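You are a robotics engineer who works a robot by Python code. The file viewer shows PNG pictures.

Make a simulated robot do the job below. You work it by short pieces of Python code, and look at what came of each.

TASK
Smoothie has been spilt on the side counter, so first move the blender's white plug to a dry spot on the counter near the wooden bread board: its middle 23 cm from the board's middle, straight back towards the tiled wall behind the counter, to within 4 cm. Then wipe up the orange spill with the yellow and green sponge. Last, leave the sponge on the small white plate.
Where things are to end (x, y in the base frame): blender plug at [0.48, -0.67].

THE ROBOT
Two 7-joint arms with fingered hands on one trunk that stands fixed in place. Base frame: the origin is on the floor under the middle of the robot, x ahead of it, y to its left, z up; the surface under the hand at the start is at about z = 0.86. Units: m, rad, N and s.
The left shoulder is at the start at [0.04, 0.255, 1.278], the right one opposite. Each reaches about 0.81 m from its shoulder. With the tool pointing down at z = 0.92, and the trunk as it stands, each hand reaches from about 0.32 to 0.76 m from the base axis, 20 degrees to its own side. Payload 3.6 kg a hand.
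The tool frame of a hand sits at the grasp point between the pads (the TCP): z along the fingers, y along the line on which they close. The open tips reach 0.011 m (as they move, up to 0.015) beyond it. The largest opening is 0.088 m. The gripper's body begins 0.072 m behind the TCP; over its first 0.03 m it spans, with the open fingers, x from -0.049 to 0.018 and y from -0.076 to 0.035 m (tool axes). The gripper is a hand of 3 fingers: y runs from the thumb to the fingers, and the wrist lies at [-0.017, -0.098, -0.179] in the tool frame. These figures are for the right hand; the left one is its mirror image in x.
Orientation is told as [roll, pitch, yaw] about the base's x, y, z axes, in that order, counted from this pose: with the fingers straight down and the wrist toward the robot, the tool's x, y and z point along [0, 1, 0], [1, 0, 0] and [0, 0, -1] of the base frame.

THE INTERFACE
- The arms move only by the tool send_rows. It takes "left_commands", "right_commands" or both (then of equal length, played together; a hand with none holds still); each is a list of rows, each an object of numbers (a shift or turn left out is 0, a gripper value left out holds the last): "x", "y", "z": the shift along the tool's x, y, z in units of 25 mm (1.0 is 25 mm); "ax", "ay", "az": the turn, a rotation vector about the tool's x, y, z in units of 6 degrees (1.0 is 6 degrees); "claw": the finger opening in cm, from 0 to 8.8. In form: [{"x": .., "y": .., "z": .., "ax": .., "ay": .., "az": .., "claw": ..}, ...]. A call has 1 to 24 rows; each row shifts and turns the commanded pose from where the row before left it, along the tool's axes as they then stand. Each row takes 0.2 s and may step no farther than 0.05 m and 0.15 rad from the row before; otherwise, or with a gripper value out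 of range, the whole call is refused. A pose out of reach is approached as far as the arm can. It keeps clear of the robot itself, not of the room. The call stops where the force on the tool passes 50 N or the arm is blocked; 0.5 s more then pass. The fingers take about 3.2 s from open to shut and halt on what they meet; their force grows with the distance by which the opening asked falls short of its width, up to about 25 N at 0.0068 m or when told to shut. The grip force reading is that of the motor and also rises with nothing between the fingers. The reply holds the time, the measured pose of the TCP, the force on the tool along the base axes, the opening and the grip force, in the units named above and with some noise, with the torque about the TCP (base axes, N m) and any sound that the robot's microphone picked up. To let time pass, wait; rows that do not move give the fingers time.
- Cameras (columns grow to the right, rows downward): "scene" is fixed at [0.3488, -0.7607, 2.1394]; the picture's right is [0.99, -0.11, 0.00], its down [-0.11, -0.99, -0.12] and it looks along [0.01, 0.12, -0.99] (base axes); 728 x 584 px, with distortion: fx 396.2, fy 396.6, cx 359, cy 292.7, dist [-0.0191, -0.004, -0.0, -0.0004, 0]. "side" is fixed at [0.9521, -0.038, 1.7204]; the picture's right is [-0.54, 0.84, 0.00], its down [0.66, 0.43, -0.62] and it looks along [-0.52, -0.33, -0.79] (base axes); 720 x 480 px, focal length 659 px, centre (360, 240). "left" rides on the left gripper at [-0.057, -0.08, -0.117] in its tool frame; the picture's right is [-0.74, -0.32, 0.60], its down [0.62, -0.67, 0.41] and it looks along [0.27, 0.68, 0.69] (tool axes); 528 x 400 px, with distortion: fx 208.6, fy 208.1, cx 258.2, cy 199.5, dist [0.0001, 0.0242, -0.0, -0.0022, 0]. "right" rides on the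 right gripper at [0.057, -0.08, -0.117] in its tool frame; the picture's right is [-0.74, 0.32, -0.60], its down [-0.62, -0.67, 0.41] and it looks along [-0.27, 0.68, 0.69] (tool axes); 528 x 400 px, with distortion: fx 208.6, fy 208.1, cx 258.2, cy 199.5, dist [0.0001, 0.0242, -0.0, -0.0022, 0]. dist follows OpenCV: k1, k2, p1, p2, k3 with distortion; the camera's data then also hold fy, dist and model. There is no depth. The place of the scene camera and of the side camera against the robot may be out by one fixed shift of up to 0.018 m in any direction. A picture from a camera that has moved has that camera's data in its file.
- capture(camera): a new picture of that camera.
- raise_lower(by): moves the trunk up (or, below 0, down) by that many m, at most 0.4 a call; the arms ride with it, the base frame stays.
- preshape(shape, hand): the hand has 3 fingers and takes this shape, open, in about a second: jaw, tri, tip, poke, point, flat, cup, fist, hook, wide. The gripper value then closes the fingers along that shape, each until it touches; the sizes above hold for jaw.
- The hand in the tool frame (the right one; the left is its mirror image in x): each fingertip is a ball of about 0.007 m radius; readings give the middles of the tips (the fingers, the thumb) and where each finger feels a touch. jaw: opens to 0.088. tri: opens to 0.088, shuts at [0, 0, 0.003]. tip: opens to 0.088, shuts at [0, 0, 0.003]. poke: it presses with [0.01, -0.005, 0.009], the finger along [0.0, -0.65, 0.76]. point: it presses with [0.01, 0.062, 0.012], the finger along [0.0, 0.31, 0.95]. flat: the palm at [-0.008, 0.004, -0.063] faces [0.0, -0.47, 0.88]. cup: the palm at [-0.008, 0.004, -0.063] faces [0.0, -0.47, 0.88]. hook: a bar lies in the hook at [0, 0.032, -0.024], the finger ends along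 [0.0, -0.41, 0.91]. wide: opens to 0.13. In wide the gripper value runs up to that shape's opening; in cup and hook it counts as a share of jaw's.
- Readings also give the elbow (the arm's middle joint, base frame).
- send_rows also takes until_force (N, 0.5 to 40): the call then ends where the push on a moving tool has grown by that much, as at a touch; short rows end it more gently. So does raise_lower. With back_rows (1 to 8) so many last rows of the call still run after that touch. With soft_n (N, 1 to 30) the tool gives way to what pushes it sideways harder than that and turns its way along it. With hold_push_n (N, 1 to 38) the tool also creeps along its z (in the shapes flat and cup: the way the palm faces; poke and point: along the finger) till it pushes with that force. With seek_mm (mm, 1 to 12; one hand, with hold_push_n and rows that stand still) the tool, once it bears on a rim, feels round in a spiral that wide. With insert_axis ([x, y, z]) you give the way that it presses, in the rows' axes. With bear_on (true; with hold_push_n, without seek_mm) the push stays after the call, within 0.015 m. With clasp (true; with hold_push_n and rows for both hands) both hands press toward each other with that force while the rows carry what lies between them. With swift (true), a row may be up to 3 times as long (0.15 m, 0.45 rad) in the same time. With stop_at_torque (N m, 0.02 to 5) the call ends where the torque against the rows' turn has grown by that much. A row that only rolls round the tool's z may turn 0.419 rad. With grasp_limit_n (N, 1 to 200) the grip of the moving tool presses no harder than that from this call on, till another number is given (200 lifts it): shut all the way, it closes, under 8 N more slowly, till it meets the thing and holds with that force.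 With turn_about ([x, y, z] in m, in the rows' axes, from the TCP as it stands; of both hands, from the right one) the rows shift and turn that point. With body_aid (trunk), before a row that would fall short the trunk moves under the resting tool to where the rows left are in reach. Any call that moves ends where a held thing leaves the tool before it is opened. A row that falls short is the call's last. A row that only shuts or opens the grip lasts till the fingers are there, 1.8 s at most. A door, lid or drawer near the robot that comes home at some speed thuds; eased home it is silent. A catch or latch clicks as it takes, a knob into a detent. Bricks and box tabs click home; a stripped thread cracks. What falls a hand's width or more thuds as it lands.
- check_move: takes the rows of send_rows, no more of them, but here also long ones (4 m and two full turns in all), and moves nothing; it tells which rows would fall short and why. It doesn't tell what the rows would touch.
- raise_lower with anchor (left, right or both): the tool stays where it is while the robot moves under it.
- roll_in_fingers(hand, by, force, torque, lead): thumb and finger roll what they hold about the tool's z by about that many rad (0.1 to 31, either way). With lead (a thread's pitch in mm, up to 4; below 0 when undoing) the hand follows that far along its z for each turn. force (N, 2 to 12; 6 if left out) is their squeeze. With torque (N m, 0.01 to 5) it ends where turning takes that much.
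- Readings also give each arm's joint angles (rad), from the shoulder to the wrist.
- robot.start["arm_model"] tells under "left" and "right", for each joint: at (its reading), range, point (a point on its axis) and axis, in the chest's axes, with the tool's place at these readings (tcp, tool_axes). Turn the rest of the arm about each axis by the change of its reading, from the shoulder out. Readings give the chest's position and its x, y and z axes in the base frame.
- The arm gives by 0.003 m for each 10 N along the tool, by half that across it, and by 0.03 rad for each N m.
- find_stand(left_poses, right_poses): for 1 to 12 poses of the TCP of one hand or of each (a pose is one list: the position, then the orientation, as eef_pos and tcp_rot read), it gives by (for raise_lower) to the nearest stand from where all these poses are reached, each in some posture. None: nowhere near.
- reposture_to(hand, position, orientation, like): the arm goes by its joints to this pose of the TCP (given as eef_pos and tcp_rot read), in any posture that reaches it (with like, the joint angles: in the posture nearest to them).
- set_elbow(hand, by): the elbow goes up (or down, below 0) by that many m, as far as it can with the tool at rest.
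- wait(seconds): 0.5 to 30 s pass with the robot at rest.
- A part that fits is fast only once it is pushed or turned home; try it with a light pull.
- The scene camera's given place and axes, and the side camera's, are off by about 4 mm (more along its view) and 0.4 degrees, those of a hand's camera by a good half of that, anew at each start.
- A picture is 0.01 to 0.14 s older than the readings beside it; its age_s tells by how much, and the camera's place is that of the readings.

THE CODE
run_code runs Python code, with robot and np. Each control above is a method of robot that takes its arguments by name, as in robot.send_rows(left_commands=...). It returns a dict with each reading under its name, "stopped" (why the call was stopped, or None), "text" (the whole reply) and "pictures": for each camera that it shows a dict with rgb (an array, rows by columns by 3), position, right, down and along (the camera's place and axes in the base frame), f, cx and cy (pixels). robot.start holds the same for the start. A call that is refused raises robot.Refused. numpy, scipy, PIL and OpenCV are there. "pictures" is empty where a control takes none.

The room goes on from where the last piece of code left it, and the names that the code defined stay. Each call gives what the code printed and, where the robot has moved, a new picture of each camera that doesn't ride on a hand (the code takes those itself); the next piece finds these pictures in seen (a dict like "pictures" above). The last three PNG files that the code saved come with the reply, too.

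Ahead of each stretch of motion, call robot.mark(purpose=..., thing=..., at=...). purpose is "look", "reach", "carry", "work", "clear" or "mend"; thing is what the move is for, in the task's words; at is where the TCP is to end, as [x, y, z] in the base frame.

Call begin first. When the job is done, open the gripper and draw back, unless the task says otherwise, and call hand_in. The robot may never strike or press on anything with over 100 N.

Request:
begin()

```text
The code runs in /workdir/runs/start0.
time_s: 0.0
left_eef_pos: [0.4766, -0.0303, 1.17]
left_tcp_rot: [0.002, 0.002, 0.001]
left_ft_force: [-0.4, 0.1, 1.3]
left_wrist_torque: [-0.03, -0.04, 0.0]
left_width: 0.0877
left_gripper_force: 0.1
left_shape: jaw
left_fingertips: [[-0.0099, 0.0505, 0.0024], [0.0103, 0.0514, 0.002], [0.0001, -0.0511, 0.0012]]
left_joint angles: [1.321, 0.007, -1.007, 1.728, 0.579, -2.014, 1.183]
left_elbow: [0.3411, 0.2304, 1.202]
right_eef_pos: [0.3191, -0.4537, 1.1197]
right_tcp_rot: [0.002, 0.003, 0.003]
right_ft_force: [-0.1, 0.0, -0.4]
right_wrist_torque: [0.02, 0.03, 0.01]
right_width: 0.0879
right_gripper_force: 0.0
right_shape: jaw
right_fingertips: [[0.0098, 0.051, 0.003], [-0.0101, 0.0508, 0.0027], [0.0004, -0.0511, 0.0006]]
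right_joint angles: [0.182, 2.52, -0.777, 2.37, 0.791, -0.019, 1.398]
right_elbow: [0.0288, -0.4563, 1.5214]
trunk travel left (down, up): [-0.42, 0.337]
chest position: [0.0222, 0.0001, 1.2779]
chest axes: [[0.9985, 0.0003, -0.0555], [-0.0002, 1.0, 0.0013], [0.0555, -0.0012, 0.9985]]
at 0 s; pictures: scene, side
```

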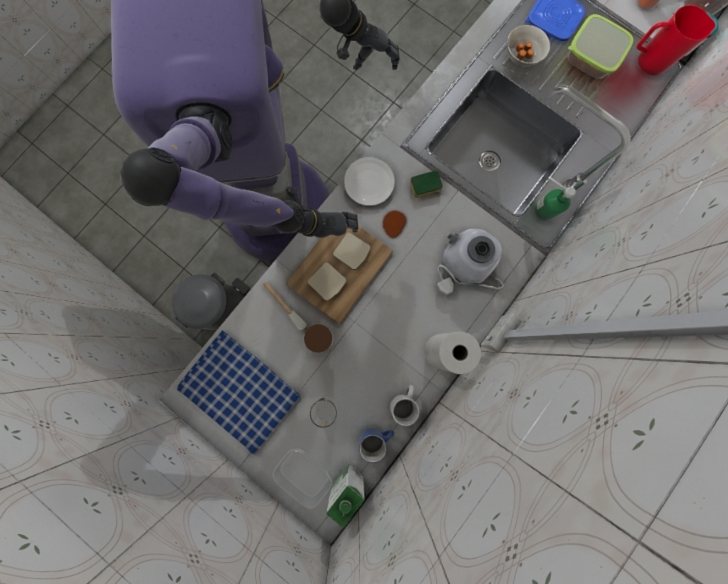

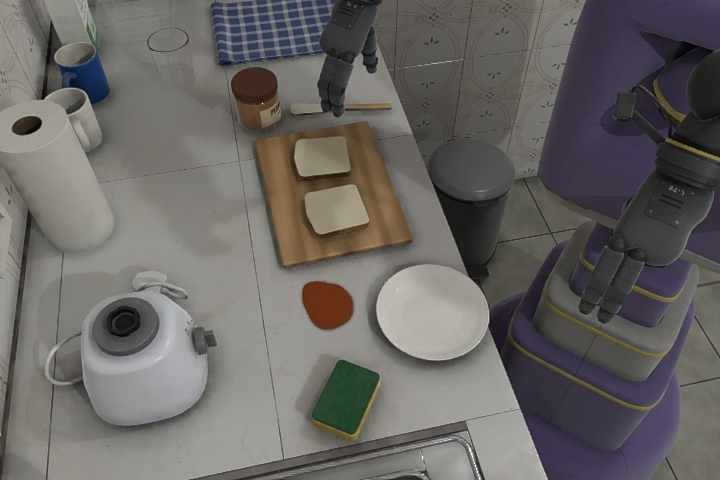

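```python
import cv2, json
from PIL import Image
S=robot.start
print(S.keys())
for k,v in S.items():
    if k not in('pictures','text'): print(k, v)
for k,p in S['pictures'].items():
    print(k,{a:(b if a!='rgb' else b.shape) for a,b in p.items()})
def crop(p,box,name,s=5):
    im=Image.fromarray(p['rgb'] if isinstance(p,dict) else p).crop(box)
    im=im.resize((im.width*s,im.height*s),Image.BICUBIC); im.save(name)
crop(S['pictures']['scene'],(340,150,540,390),'a.png',4)
crop(S['pictures']['side'],(20,230,240,440),'b.png',4)
r=robot.capture(camera='right')
print(r.keys(), r['pictures'].keys())
Image.fromarray(r['pictures']['right']['rgb']).resize((1056,800)).save('c.png')
```

```text
dict_keys(['stopped', 'text', 'time_s', 'left_eef_pos', 'left_tcp_rot', 'left_ft_force', 'left_wrist_torque', 'left_width', 'left_gripper_force', 'left_shape', 'left_fingertips', 'left_joint angles', 'left_elbow', 'right_eef_pos', 'right_tcp_rot', 'right_ft_force', 'right_wrist_torque', 'right_width', 'right_gripper_force', 'right_shape', 'right_fingertips', 'right_joint angles', 'right_elbow', 'trunk travel left (down, up)', 'chest position', 'chest axes', 'pictures', 'arm_model'])
stopped None
time_s 0.0
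left_eef_pos [0.4766, -0.0303, 1.17]
left_tcp_rot [0.002, 0.002, 0.001]
left_ft_force [-0.4, 0.1, 1.3]
left_wrist_torque [-0.03, -0.04, 0.0]
left_width 0.0877
left_gripper_force 0.1
left_shape jaw
left_fingertips [[-0.0099, 0.0505, 0.0024], [0.0103, 0.0514, 0.002], [0.0001, -0.0511, 0.0012]]
left_joint angles [1.321, 0.007, -1.007, 1.728, 0.579, -2.014, 1.183]
left_elbow [0.3411, 0.2304, 1.202]
right_eef_pos [0.3191, -0.4537, 1.1197]
right_tcp_rot [0.002, 0.003, 0.003]
right_ft_force [-0.1, 0.0, -0.4]
right_wrist_torque [0.02, 0.03, 0.01]
right_width 0.0879
right_gripper_force 0.0
right_shape jaw
right_fingertips [[0.0098, 0.051, 0.003], [-0.0101, 0.0508, 0.0027], [0.0004, -0.0511, 0.0006]]
right_joint angles [0.182, 2.52, -0.777, 2.37, 0.791, -0.019, 1.398]
right_elbow [0.0288, -0.4563, 1.5214]
trunk travel left (down, up) [-0.42, 0.337]
chest position [0.0222, 0.0001, 1.2779]
chest axes [[0.9985, 0.0003, -0.0555], [-0.0002, 1.0, 0.0013], [0.0555, -0.0012, 0.9985]]
arm_model {'left': {'at': [1.32121, 0.00733, -1.00705, 1.72823, 0.58015, -2.01481, 1.18316], 'range': [[-1.15192, 2.96706], [-0.40143, 2.56563], [-2.56563, 2.56563], [0.03491, 2.51327], [-2.86234, 2.86234], [-2.00713, 2.00713], [-3.00197, 3.00197]], 'point': [[0.017, 0.1882, 0.0005], [0.017, 0.2562, 0.0004], [0.1077, 0.2569, -0.0225], [0.3235, 0.2338, -0.0609], [0.3504, 0.1531, -0.0149], [0.3471, -0.0104, 0.0927], [0.3827, -0.0105, 0.0508]], 'axis': [[-0.0001, -1.0, 0.0013], [0.2448, 0.0012, 0.9696], [-0.9696, -0.007, 0.2448], [-0.2031, -0.5354, -0.8198], [0.0169, 0.8352, -0.5497], [-0.7065, -0.379, -0.5977], [-0.6462, 0.001, 0.7632]], 'slides': [False, False, False, False, False, False, False], 'tcp': [0.4549, -0.0274, -0.0803], 'tool_axes': [[-0.0002, 1.0, -0.0015], [0.9984, 0.0003, 0.0568], [0.0568, -0.0015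, -0.9984]]}, 'right': {'at': [0.18204, 2.52008, -0.77632, 2.36998, 0.79133, -0.0185, 1.39801], 'range': [[-1.15192, 2.96706], [-0.40143, 2.56563], [-2.56563, 2.56563], [0.03491, 2.51327], [-2.86234, 2.86234], [-2.00713, 2.00713], [-3.00197, 3.00197]], 'point': [[0.0169, -0.185, 0.0009], [0.0169, -0.253, 0.001], [0.003, -0.3074, 0.0759], [-0.007, -0.451, 0.2428], [0.066, -0.4729, 0.1832], [0.1929, -0.4692, 0.0341], [0.2284, -0.4692, -0.0079]], 'axis': [[-0.0001, -1.0, 0.0013], [-0.983, -0.0002, -0.1833], [-0.1491, -0.5812, 0.8], [0.6127, 0.5807, 0.5361], [0.6481, 0.019, -0.7613], [0.7524, -0.1707, 0.6362], [0.6458, 0.0008, -0.7635]], 'slides': [False, False, False, False, False, False, False], 'tcp': [0.3006, -0.4524, -0.139], 'tool_axes': [[-0.0014, 1.0, -0.0002], [0.9984, 0.0014, 0.0562], [0.0562, -0.0001, -0.9984]]}}
scene {'position': array([ 0.3488, -0.7607,  2.1394]), 'right': array([ 0.9936, -0.1126,  0.    ]), 'down': array([-0.1117, -0.986 , -0.1238]), 'along': array([ 0.0139,  0.123 , -0.9923]), 'f': 396.2, 'cx': 359.0, 'cy': 292.7, 'fy': 396.6, 'dist': array([-0.0191, -0.004 , -0.    , -0.0004,  0.    ]), 'model': 'radial', 'age_s': 0.068, 'rgb': (584, 728, 3)}
right {'position': array([ 0.238 , -0.398 ,  1.2357]), 'right': array([ 0.3195, -0.7362,  0.5965]), 'down': array([-0.665 , -0.6227, -0.4123]), 'along': array([ 0.675 , -0.265 , -0.6886]), 'f': 208.6, 'cx': 258.2, 'cy': 199.5, 'fy': 208.1, 'dist': array([ 0.0001,  0.0242, -0.    , -0.0022,  0.    ]), 'model': 'radial', 'age_s': 0.023, 'rgb': (400, 528, 3)}
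left {'position': array([ 0.3966, -0.0874,  1.2879]), 'right': array([-0.3199, -0.7338, -0.5994]), 'down': array([-0.6656,  0.6243, -0.409 ]), 'along': array([ 0.6743,  0.2681, -0.688 ]), 'f': 208.6, 'cx': 258.2, 'cy': 199.5, 'fy': 208.1, 'dist': array([ 0.0001,  0.0242, -0.    , -0.0022,  0.    ]), 'model': 'radial', 'age_s': 0.041, 'rgb': (400, 528, 3)}
side {'position': array([ 0.9521, -0.038 ,  1.7204]), 'right': array([-0.5418,  0.8405,  0.    ]), 'down': array([ 0.6617,  0.4265, -0.6166]), 'along': array([-0.5183, -0.3341, -0.7873]), 'f': 659.4, 'cx': 360.0, 'cy': 240.0, 'age_s': 0.076, 'rgb': (480, 720, 3)}
dict_keys(['stopped', 'text', 'taken', 'pictures']) dict_keys(['right'])
at 0 s; pictures: a.png, b.png, c.png
```

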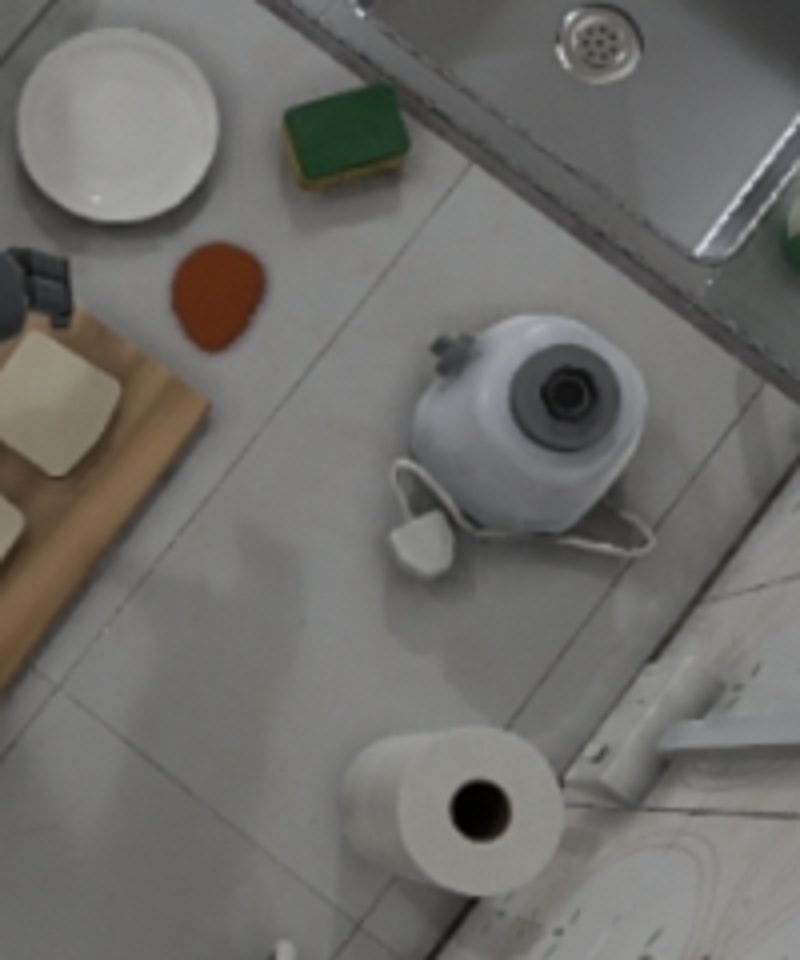

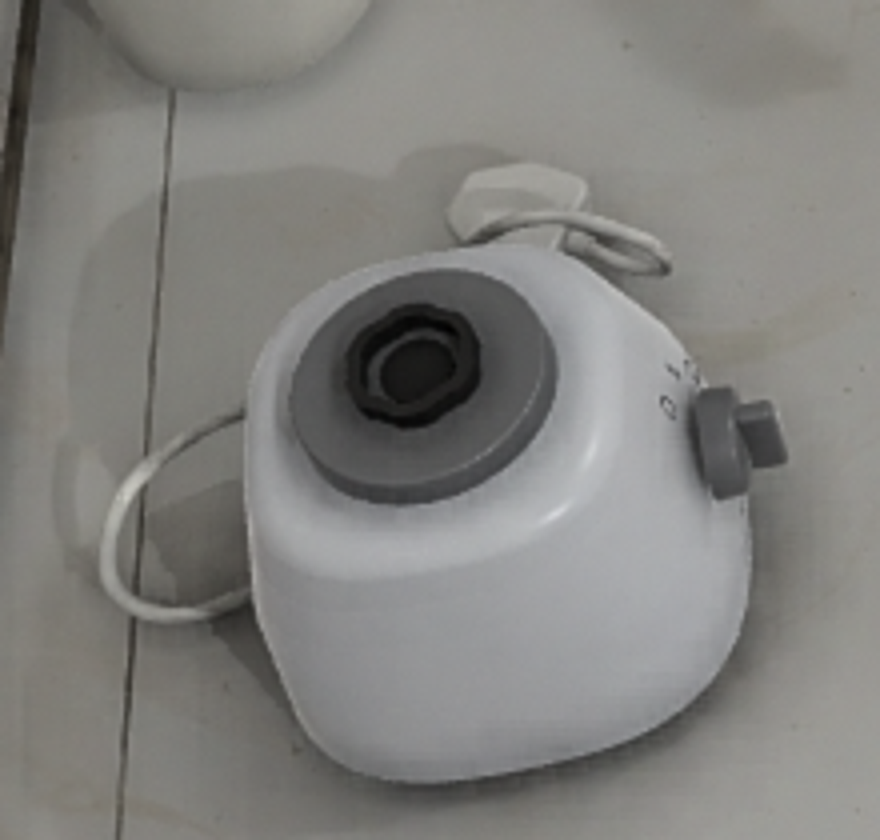

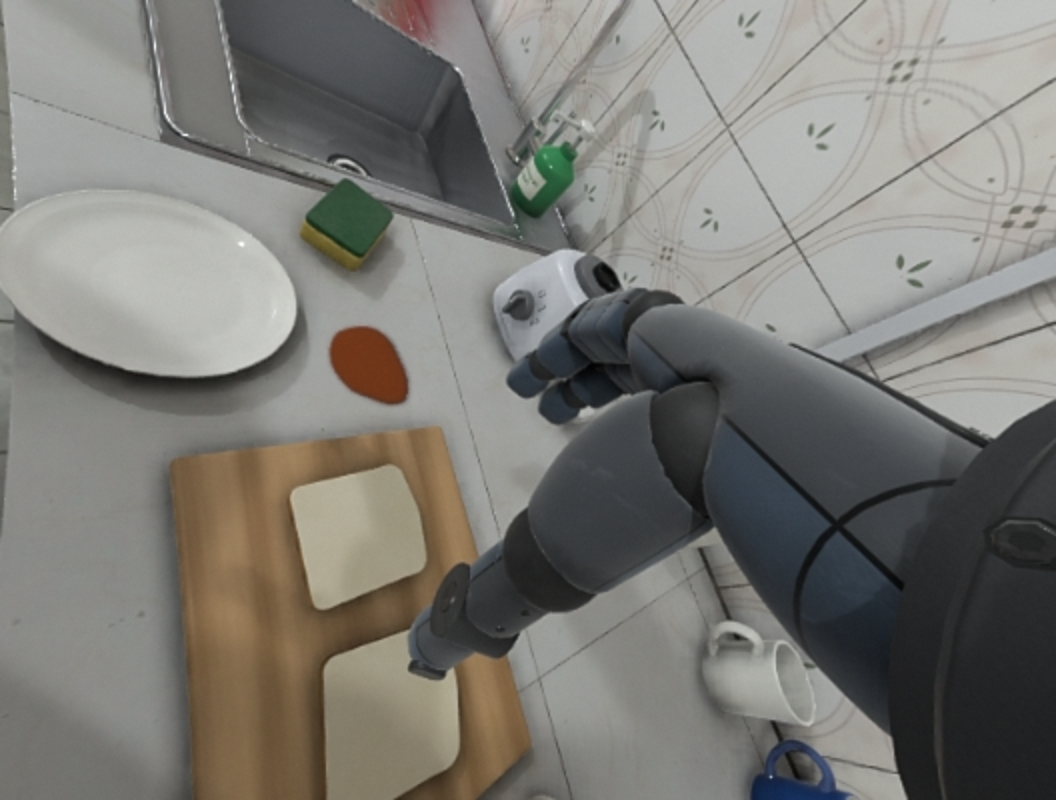

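```python
from scipy.spatial.transform import Rotation as Rot
from scipy.optimize import least_squares
np.set_printoptions(precision=4,suppress=True)
def KD(p):
    K=np.array([[p['f'],0,p['cx']],[0,p.get('fy',p['f']),p['cy']],[0,0,1.]])
    return K,np.array(p.get('dist',np.zeros(5)),float)
def CR(p): return np.array([p['right'],p['down'],p['along']],float).T
def ray(p,u,v):
    K,D=KD(p); x=cv2.undistortPoints(np.array([[[u,v]]],float),K,D)[0,0]
    d=CR(p)@np.array([x[0],x[1],1]); return np.array(p['position'],float),d/np.linalg.norm(d)
def onz(p,u,v,z):
    o,d=ray(p,u,v); return o+d*(z-o[2])/d[2]
def proj(p,P):
    K,D=KD(p); X=(np.atleast_2d(P)-p['position'])@CR(p)
    return cv2.projectPoints(X.astype(float),np.zeros(3),np.zeros(3),K,D)[0][:,0]
def tri(*obs):
    A=np.zeros((3,3));b=np.zeros(3);rs=[]
    for p,u,v in obs:
        o,d=ray(p,u,v);M=np.eye(3)-np.outer(d,d);A+=M;b+=M@o;rs.append((o,M))
    X=np.linalg.solve(A,b); return X,[round(float(np.linalg.norm(M@(X-o))),4) for o,M in rs]
def cap(c,n=1):
    ps=[robot.capture(camera=c)['pictures'][c] for i in range(n)]
    p=dict(ps[-1]); p['rgb']=np.mean([q['rgb'].astype(float) for q in ps],0).round().astype(np.uint8); return p
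def gcrop(p,box,name,s=8,step=10,gain=1.0):
    a=np.clip(p['rgb'].astype(float)*gain,0,255).astype(np.uint8)
    im=Image.fromarray(a).crop(box)
    im=np.array(im.resize((im.width*s,im.height*s),Image.BICUBIC))
    for u in range((box[0]//step+1)*step,box[2],step):
        x=int((u-box[0]+.5)*s); cv2.line(im,(x,0),(x,8),(255,255,0),1); cv2.putText(im,str(u),(x-12,20),0,.4,(255,255,0),1)
    for v in range((box[1]//step+1)*step,box[3],step):
        y=int((v-box[1]+.5)*s); cv2.line(im,(0,y),(8,y),(255,255,0),1); cv2.putText(im,str(v),(10,y+4),0,.4,(255,255,0),1)
    Image.fromarray(im).save(name)
sc=cap('scene',6); sd=cap('side',6); rh=cap('right',3); lh=cap('left',3)
gcrop(sc,(425,250,485,310),'a.png',14,gain=1.4)
gcrop(sd,(120,255,200,315),'b.png',12,gain=1.3)
gcrop(lh,(0,0,528,400),'c.png',2,50)
```

```text
at 0 s; pictures: a.png, b.png, c.png
```

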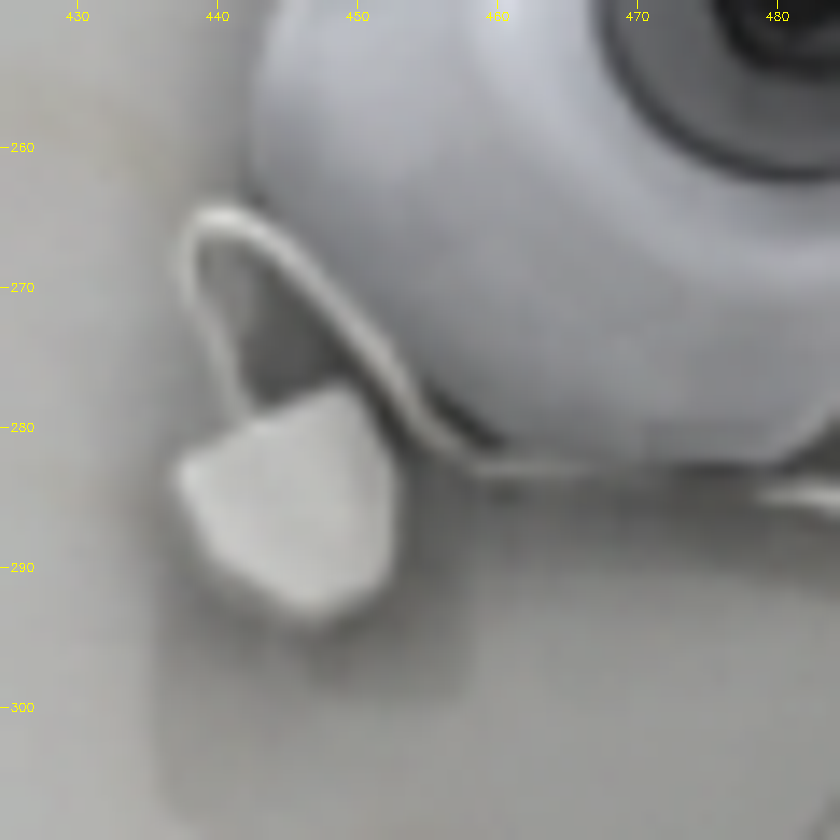

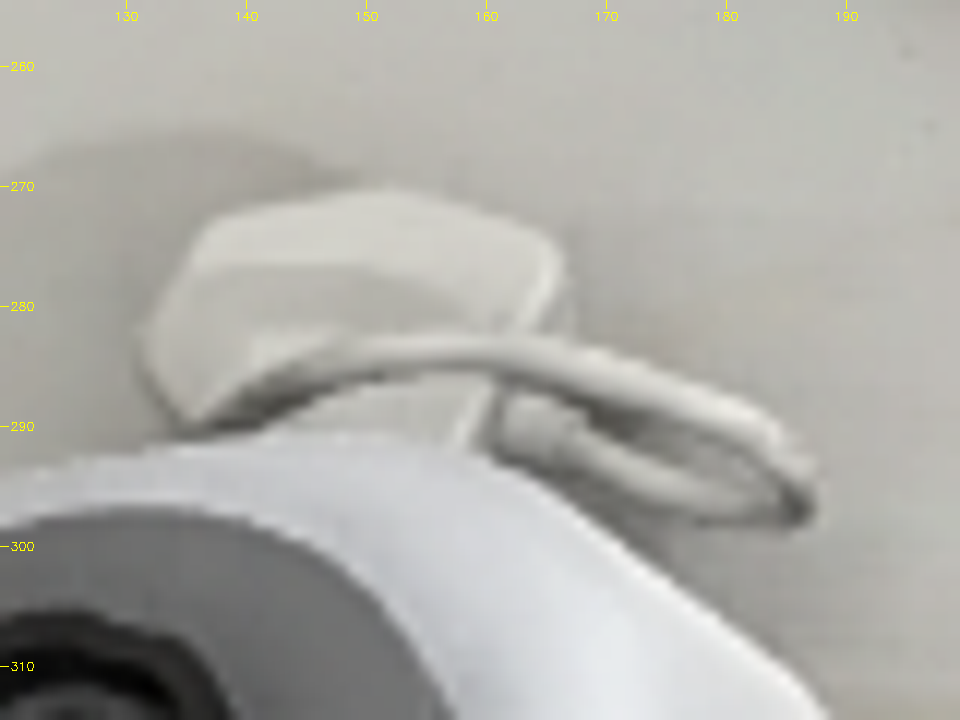

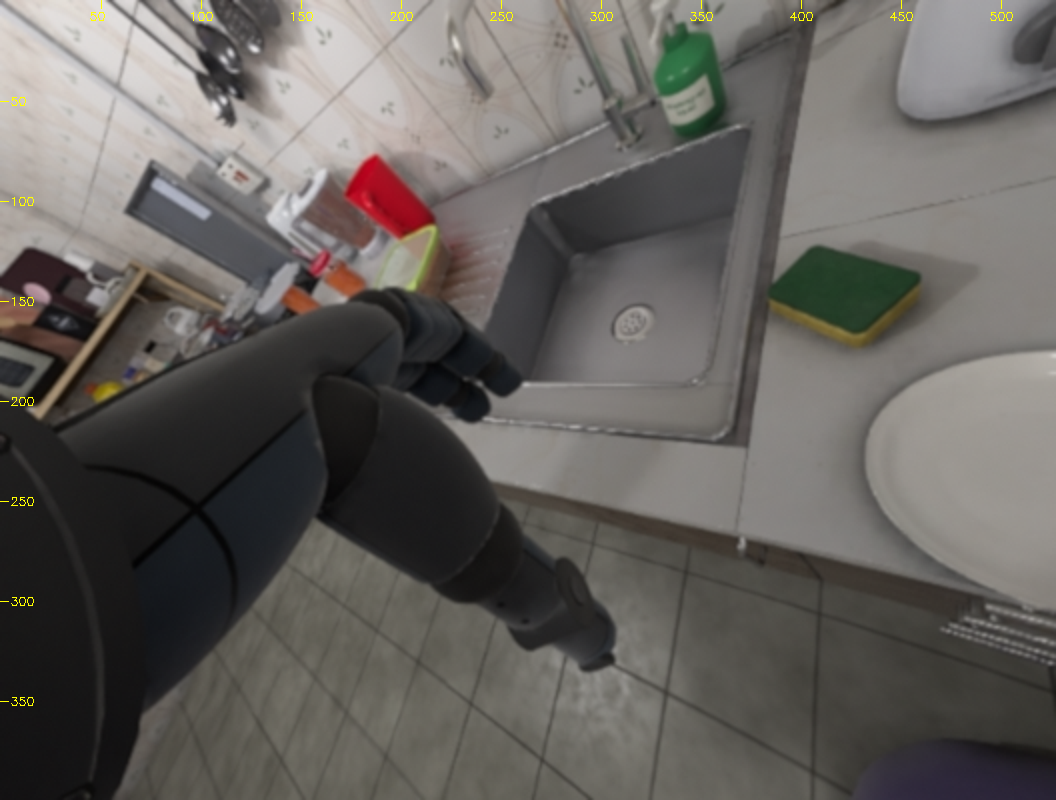

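```python
gcrop(sc,(275,145,455,335),'a.png',6,gain=1.4)
gcrop(sd,(240,110,500,450),'b.png',4,20,gain=1.2)
gcrop(rh,(70,70,290,400),'c.png',4,20,gain=1.2)
```

```text
at 0 s; pictures: a.png, b.png, c.png
```

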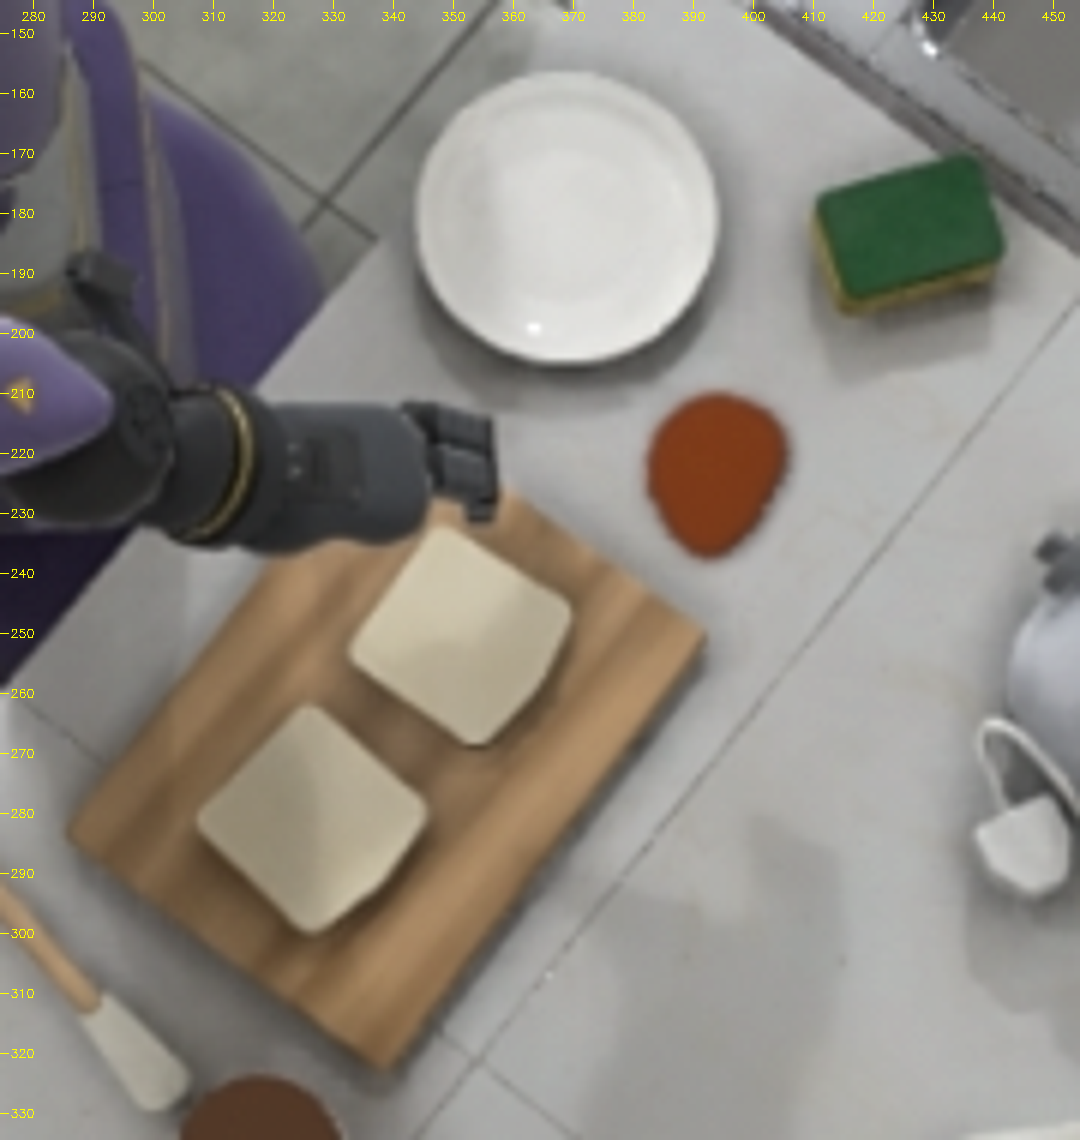

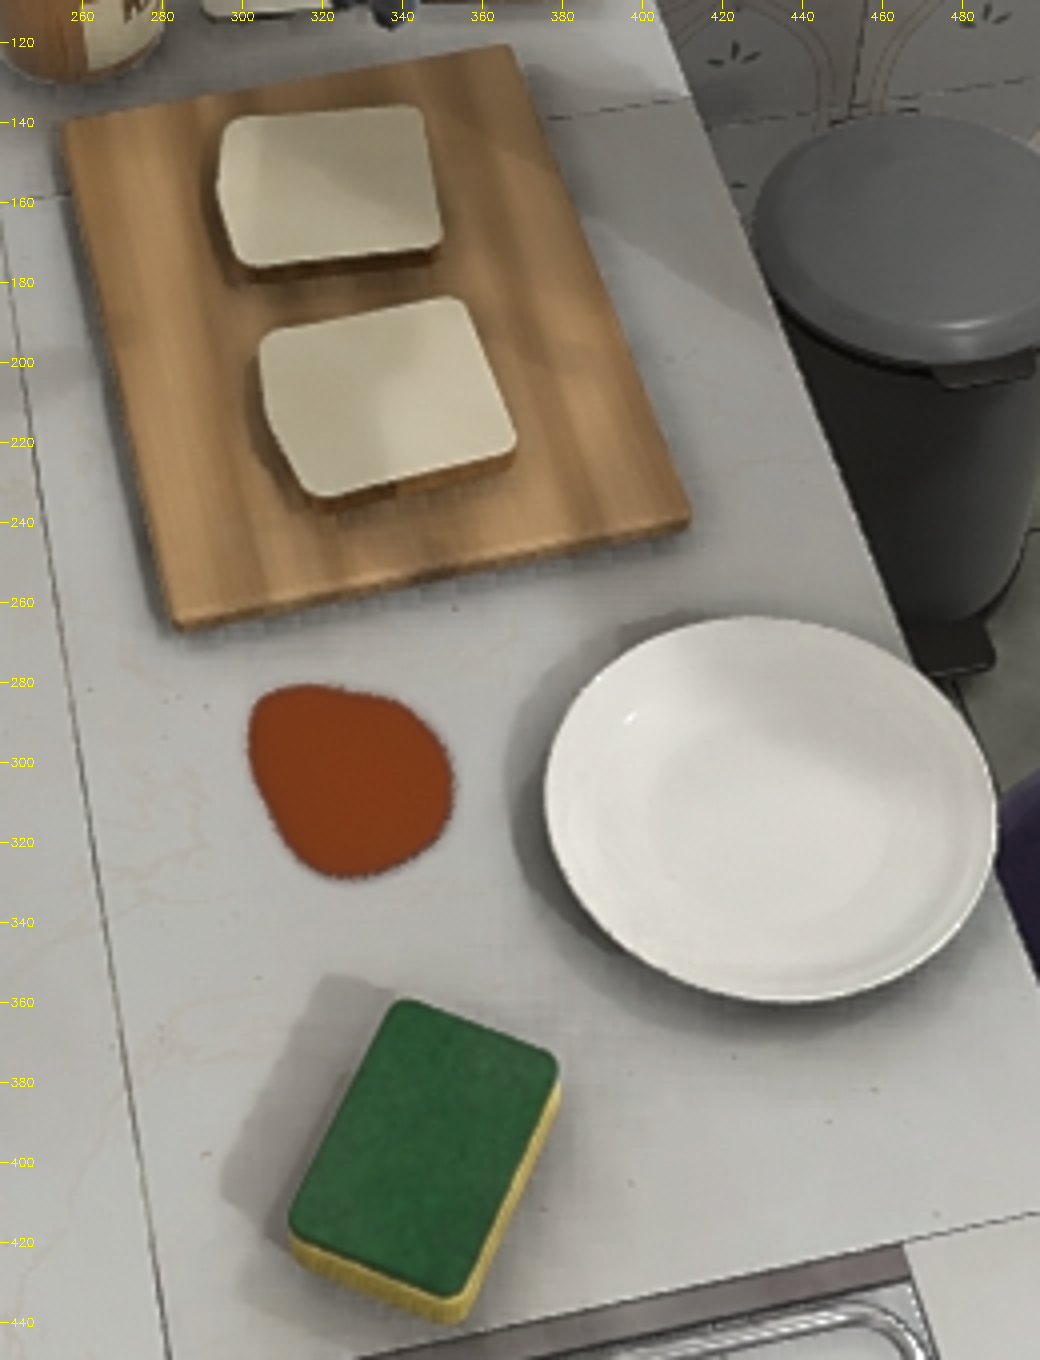

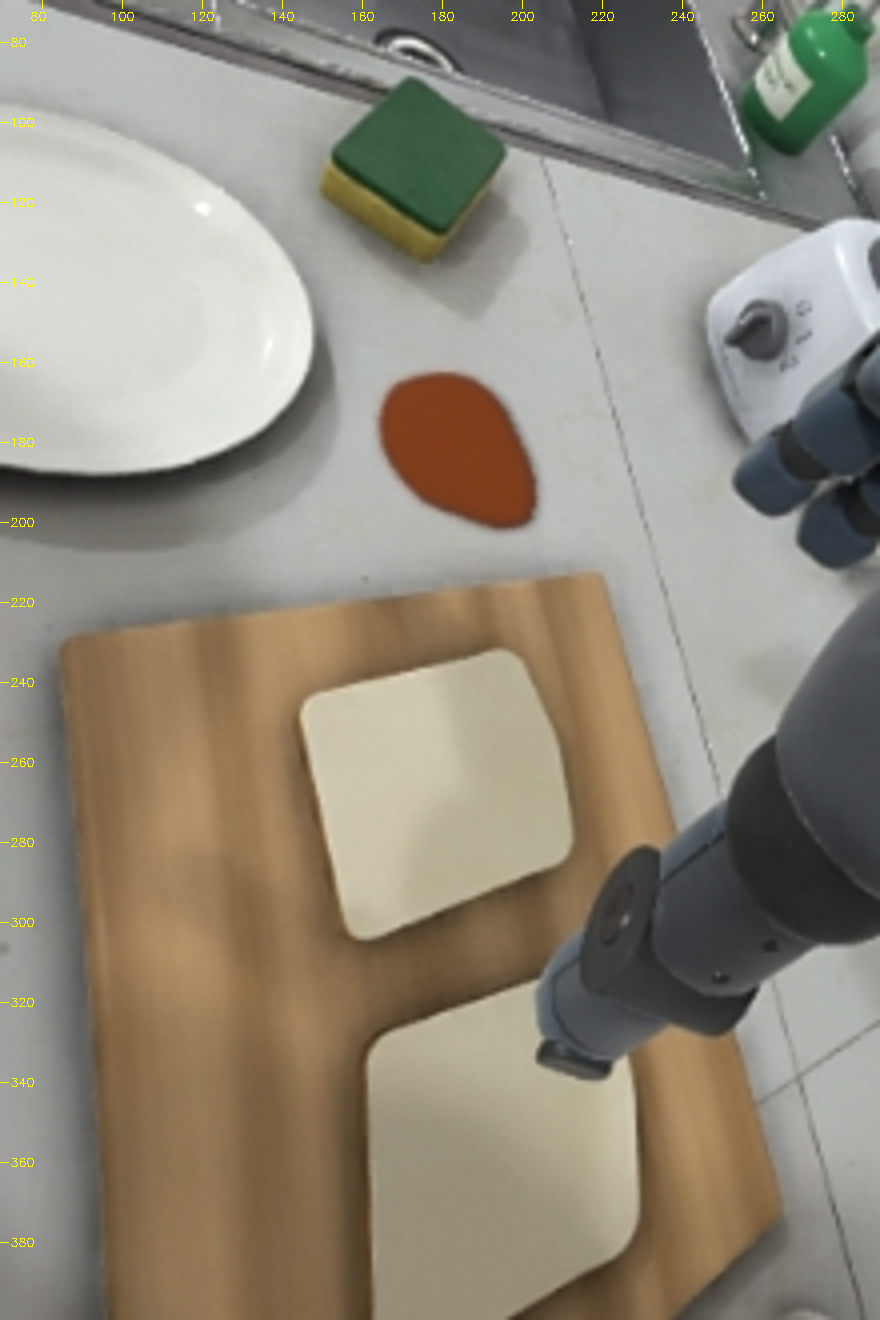

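```python
def A(x,y): return (275+x/6-.5,145+y/6-.5)
def B(x,y): return (240+x/4-.5,110+y/4-.5)
def C(x,y): return (70+x/4-.5,70+y/4-.5)
def L(x,y): return (x/2-.5,y/2-.5)
def orange(p):
    a=p['rgb'].astype(float); return (a[...,0]>1.7*a[...,1])&(a[...,0]>2.7*a[...,2])&(a[...,0]>60)
def blob(p,u,v,m=None):
    m=orange(p) if m is None else m
    n,l=cv2.connectedComponents(m.astype(np.uint8)); return l==l[v,u]
F={
'board_a':dict(sc=A(709,633),sd=B(175,624),rh=C(604,571)),
'board_b':dict(sc=A(385,1073),sd=B(60,121),rh=C(783,1213)),
'board_c':dict(sc=A(63,832),sd=B(510,43)),
'board_d':dict(sd=B(693,516),rh=C(60,640)),
'sp_a':dict(sc=A(811,198),sd=B(563,1055),rh=C(328,158),lh=L(857,337)),
'sp_b':dict(sc=A(846,303),sd=B(398,993),rh=C(440,237),lh=L(925,273)),
'sp_c':dict(sc=A(1008,257),sd=B(284,1230),rh=C(510,150),lh=L(817,243)),
'sp_d':dict(sc=A(974,150),sd=B(458,1302),rh=C(410,73),lh=L(765,293)),
'cross':dict(sc=A(478,1060),rh=C(801,1075),sd=(238.8,159.8)),
'br1':dict(sc=A(345,652),sd=B(460,293),rh=C(352,945)),
'br2':dict(sc=A(436,521),sd=B(521,448),rh=C(297,699)),
'br3':dict(sc=A(309,698),sd=B(446,246),rh=C(366,1040)),
}
cams=dict(sc=sc,sd=sd,rh=rh,lh=lh)
F['spill']={}
for k,(u,v) in dict(sc=(394,223),sd=(327,303),rh=(184,180)).items():
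    m=blob(cams[k],u,v); c=cv2.findContours(m.astype(np.uint8),0,1)[0][0][:,0]
    P=np.array([onz(cams[k],a,b,.86) for a,b in c]); M=cv2.moments(P[:,:2].astype(np.float32)*1000)
    ce=np.array([M['m10']/M['m00']/1000,M['m01']/M['m00']/1000,.86]); print(k,ce,P.min(0),P.max(0)); F['spill'][k]=tuple(proj(cams[k],ce)[0])
X0={}
for n,o in F.items():
    X,e=tri(*[(cams[k],*uv) for k,uv in o.items()]); X0[n]=X; print(n,X,e)
def adj(p,d):
    q=dict(p); R=Rot.from_rotvec(d[3:]).as_matrix()
    q['position']=p['position']+d[:3]
    for k in('right','down','along'): q[k]=R@p[k]
    return q
names=list(F); ck=list(cams)
def res(x):
    r=[];cc={}
    for i,k in enumerate(ck):
        d=x[6*i:6*i+6]; cc[k]=adj(cams[k],d)
        r+=list(d[:3]/(.011 if k in('sc','sd') else .0025))+list(d[3:]/(.006 if k in('sc','sd') else .004))
    for j,n in enumerate(names):
        X=x[24+3*j:27+3*j]
        for k,uv in F[n].items(): r+=list((proj(cc[k],X)[0]-uv)/.6)
    return np.array(r)
s=least_squares(res,np.r_[np.zeros(24),np.concatenate([X0[n] for n in names])])
print(s.cost); D={k:s.x[6*i:6*i+6] for i,k in enumerate(ck)}
for k in D: print(k,D[k])
XX={n:s.x[24+3*j:27+3*j] for j,n in enumerate(names)}
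for n in XX: print(n,XX[n])
```

```text
sc [ 0.508 -0.383  0.86 ] [ 0.4745 -0.4271  0.86  ] [ 0.5446 -0.3443  0.86  ]
sd [ 0.5179 -0.3792  0.86  ] [ 0.4807 -0.4262  0.86  ] [ 0.5574 -0.337   0.86  ]
rh [ 0.5081 -0.3777  0.86  ] [ 0.472  -0.4241  0.86  ] [ 0.547  -0.3358  0.86  ]
board_a [ 0.4963 -0.4753  0.8648] [0.0038, 0.0027, 0.0018]
board_b [ 0.2911 -0.696   0.862 ] [0.0024, 0.0032, 0.0017]
board_c [ 0.133  -0.5467  0.8645] [0.0029, 0.0029]
board_d [ 0.336  -0.3265  0.8636] [0.0041, 0.0041]
sp_a [ 0.5815 -0.2395  0.8851] [0.005, 0.0036, 0.0038, 0.0017]
sp_b [ 0.5923 -0.3024  0.8863] [0.0047, 0.0037, 0.0052, 0.0045]
sp_c [ 0.6848 -0.2867  0.8872] [0.0049, 0.0049, 0.0042, 0.0041]
sp_d [ 0.6745 -0.2234  0.888 ] [0.0049, 0.0046, 0.0047, 0.0034]
cross [ 0.3423 -0.694   0.8534] [0.0026, 0.0008, 0.0029]
br1 [ 0.295  -0.4683  0.8793] [0.0023, 0.0039, 0.0018]
br2 [ 0.3537 -0.3997  0.8785] [0.003, 0.004, 0.0028]
br3 [ 0.2732 -0.4907  0.8772] [0.0022, 0.0033, 0.0012]
spill [ 0.5119 -0.3801  0.8527] [0.0031, 0.003, 0.003]
19.52303648472246
sc [-0.0008 -0.0001  0.006   0.0015 -0.0007 -0.0029]
sd [-0.0063 -0.0015  0.0056  0.0013 -0.0019 -0.0047]
rh [ 0.0021 -0.0003 -0.0007 -0.0026  0.0006 -0.0018]
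lh [-0.0018  0.0003  0.0001  0.0013  0.0019  0.0036]
board_a [ 0.4938 -0.4736  0.8722]
board_b [ 0.2898 -0.6913  0.8704]
board_c [ 0.1321 -0.5425  0.8718]
board_d [ 0.3341 -0.3261  0.8707]
sp_a [ 0.5796 -0.2387  0.8891]
sp_b [ 0.5903 -0.3014  0.8906]
sp_c [ 0.6826 -0.2862  0.8897]
sp_d [ 0.6726 -0.2231  0.8904]
cross [ 0.3406 -0.6894  0.862 ]
br1 [ 0.2943 -0.4661  0.8882]
br2 [ 0.353  -0.3984  0.8871]
br3 [ 0.2732 -0.4879  0.8869]
spill [ 0.5095 -0.3794  0.86  ]
at 0 s; pictures: none, as the robot has not moved
```

```python
SC=adj(sc,D['sc']);SD=adj(sd,D['sd']);RH=adj(rh,D['rh']);LH=adj(lh,D['lh'])
def a2(x,y): return (425+x/14-.5,250+y/14-.5)
def b2(x,y): return (120+x/12-.5,255+y/12-.5)
for n,a,b in [('plug corner L',(176,465),(556,240)),('tip L',(315,618),(205,222)),('tip R',(385,580),(143,345)),('mid L',(212,555),(385,188)),('mid R',(398,480),(185,425)),('corner R',(345,380),(490,385)),('loop',(195,225),(805,495))]:
    print(n,tri((SC,*a2(*a)),(SD,*b2(*b))))
def ortho(p,x0,x1,y0,y1,z,s=2000,name=None,gain=1.3,grid=.05):
    xs=np.arange(x0,x1,1/s);ys=np.arange(y1,y0,-1/s)
    G=np.stack(np.meshgrid(xs,ys),-1); P=np.concatenate([G,np.full(G.shape[:2]+(1,),z)],-1)
    uv=proj(p,P.reshape(-1,3)).reshape(G.shape).astype(np.float32)
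    im=cv2.remap(p['rgb'],uv[...,0],uv[...,1],cv2.INTER_CUBIC); im=np.clip(im*gain,0,255).astype(np.uint8)
    if grid:
      for x in np.arange(np.ceil(x0/grid)*grid,x1,grid):
        cv2.putText(im,'%.2f'%x,(int((x-x0)*s)-15,12),0,.4,(255,255,0),1)
        for y in np.arange(np.ceil(y0/grid)*grid,y1,grid):
            cv2.drawMarker(im,(int((x-x0)*s),int((y1-y)*s)),(0,255,255),0,6,1)
            cv2.putText(im,'%.2f'%y,(2,int((y1-y)*s)+4),0,.4,(255,255,0),1)
    if name: Image.fromarray(im).save(name)
    return im
ortho(SC,.25,.95,-.95,-.1,.86,1300,'a.png');
print('blender top',tri((SC,481.5,248),(SD,123,319)))
print('roll top',tri((SC,460,352),(SD,26,125)))
print('knob',tri((SC,450,236.5),(SD,212,336)))
print('board mid',np.mean([XX['board_'+k] for k in 'abcd'],0))
```

```text
plug corner L (array([ 0.6177, -0.6012,  0.8978]), [0.0, 0.0])
tip L (array([ 0.6421, -0.6391,  0.9016]), [0.0014, 0.0014])
tip R (array([ 0.6596, -0.6325,  0.9009]), [0.0011, 0.0011])
mid L (array([ 0.6234, -0.6234,  0.8996]), [0.001, 0.001])
mid R (array([ 0.6661, -0.6126,  0.9082]), [0.0015, 0.0015])
corner R (array([ 0.6496, -0.5852,  0.9153]), [0.0059, 0.0059])
loop (array([ 0.6299, -0.5472,  0.8991]), [0.0005, 0.0005])
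blender top (array([ 0.7402, -0.5274,  1.0039]), [0.0002, 0.0002])
roll top (array([ 0.6094, -0.8151,  1.0912]), [0.0011, 0.0011])
knob (array([ 0.6722, -0.4607,  0.9218]), [0.0025, 0.0025])
board mid [ 0.3125 -0.5084  0.8713]
at 0 s; pictures: a.png
```

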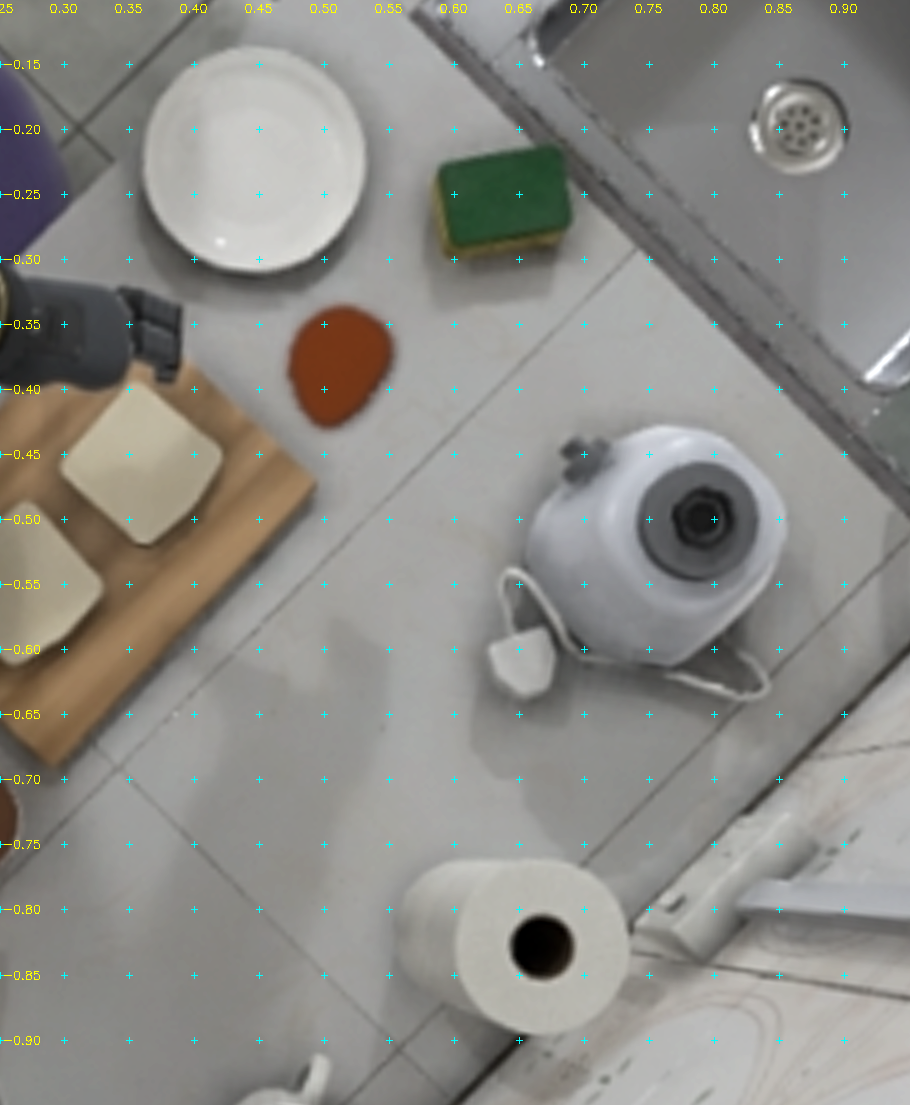

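```python
gcrop(sc,(425,220,520,310),'a.png',10,gain=1.5)
gcrop(sd,(30,255,230,435),'b.png',5,gain=1.3)
R0=np.array([[0,1,0],[1,0,0],[0,0,-1.]]).T
def Rof(rpy): return Rot.from_euler('xyz',rpy).as_matrix()@R0
def rpyof(R): return Rot.from_matrix(R@R0.T).as_euler('xyz')
rad=np.radians
def pose(p,r): return [float(v) for v in list(p)+list(rad(r))]
for nm,ps in dict(plug=[pose([.638,-.616,.888],[0,0,-50])],plug10=[pose([.638,-.616,.888],[0,-10,-50])],plug20=[pose([.638,-.616,.888],[0,-20,-50])],
  goal=[pose([.48,-.67,.888],[0,-10,-100])],
  sp=[pose([.631,-.262,.875],[0,0,-80])],sp2=[pose([.631,-.262,.875],[0,0,100])],sp3=[pose([.631,-.262,.875],[0,0,10])]).items():
    print(nm,robot.find_stand(right_poses=ps)['text'])
print(robot.find_stand(left_poses=[pose([.631,-.262,.875],[0,0,-80]),pose([.5,-.42,.875],[0,0,-60]),pose([.45,-.23,.885],[0,0,-60])])['text'])
```

```text
plug by: -0.4
plug10 by: -0.4
plug20 by: -0.3
goal by: -0.2
sp by: -0.3
sp2 by: -0.4
sp3 by: -0.2
by: None
at 0 s; pictures: scene, side, a.png, b.png
```

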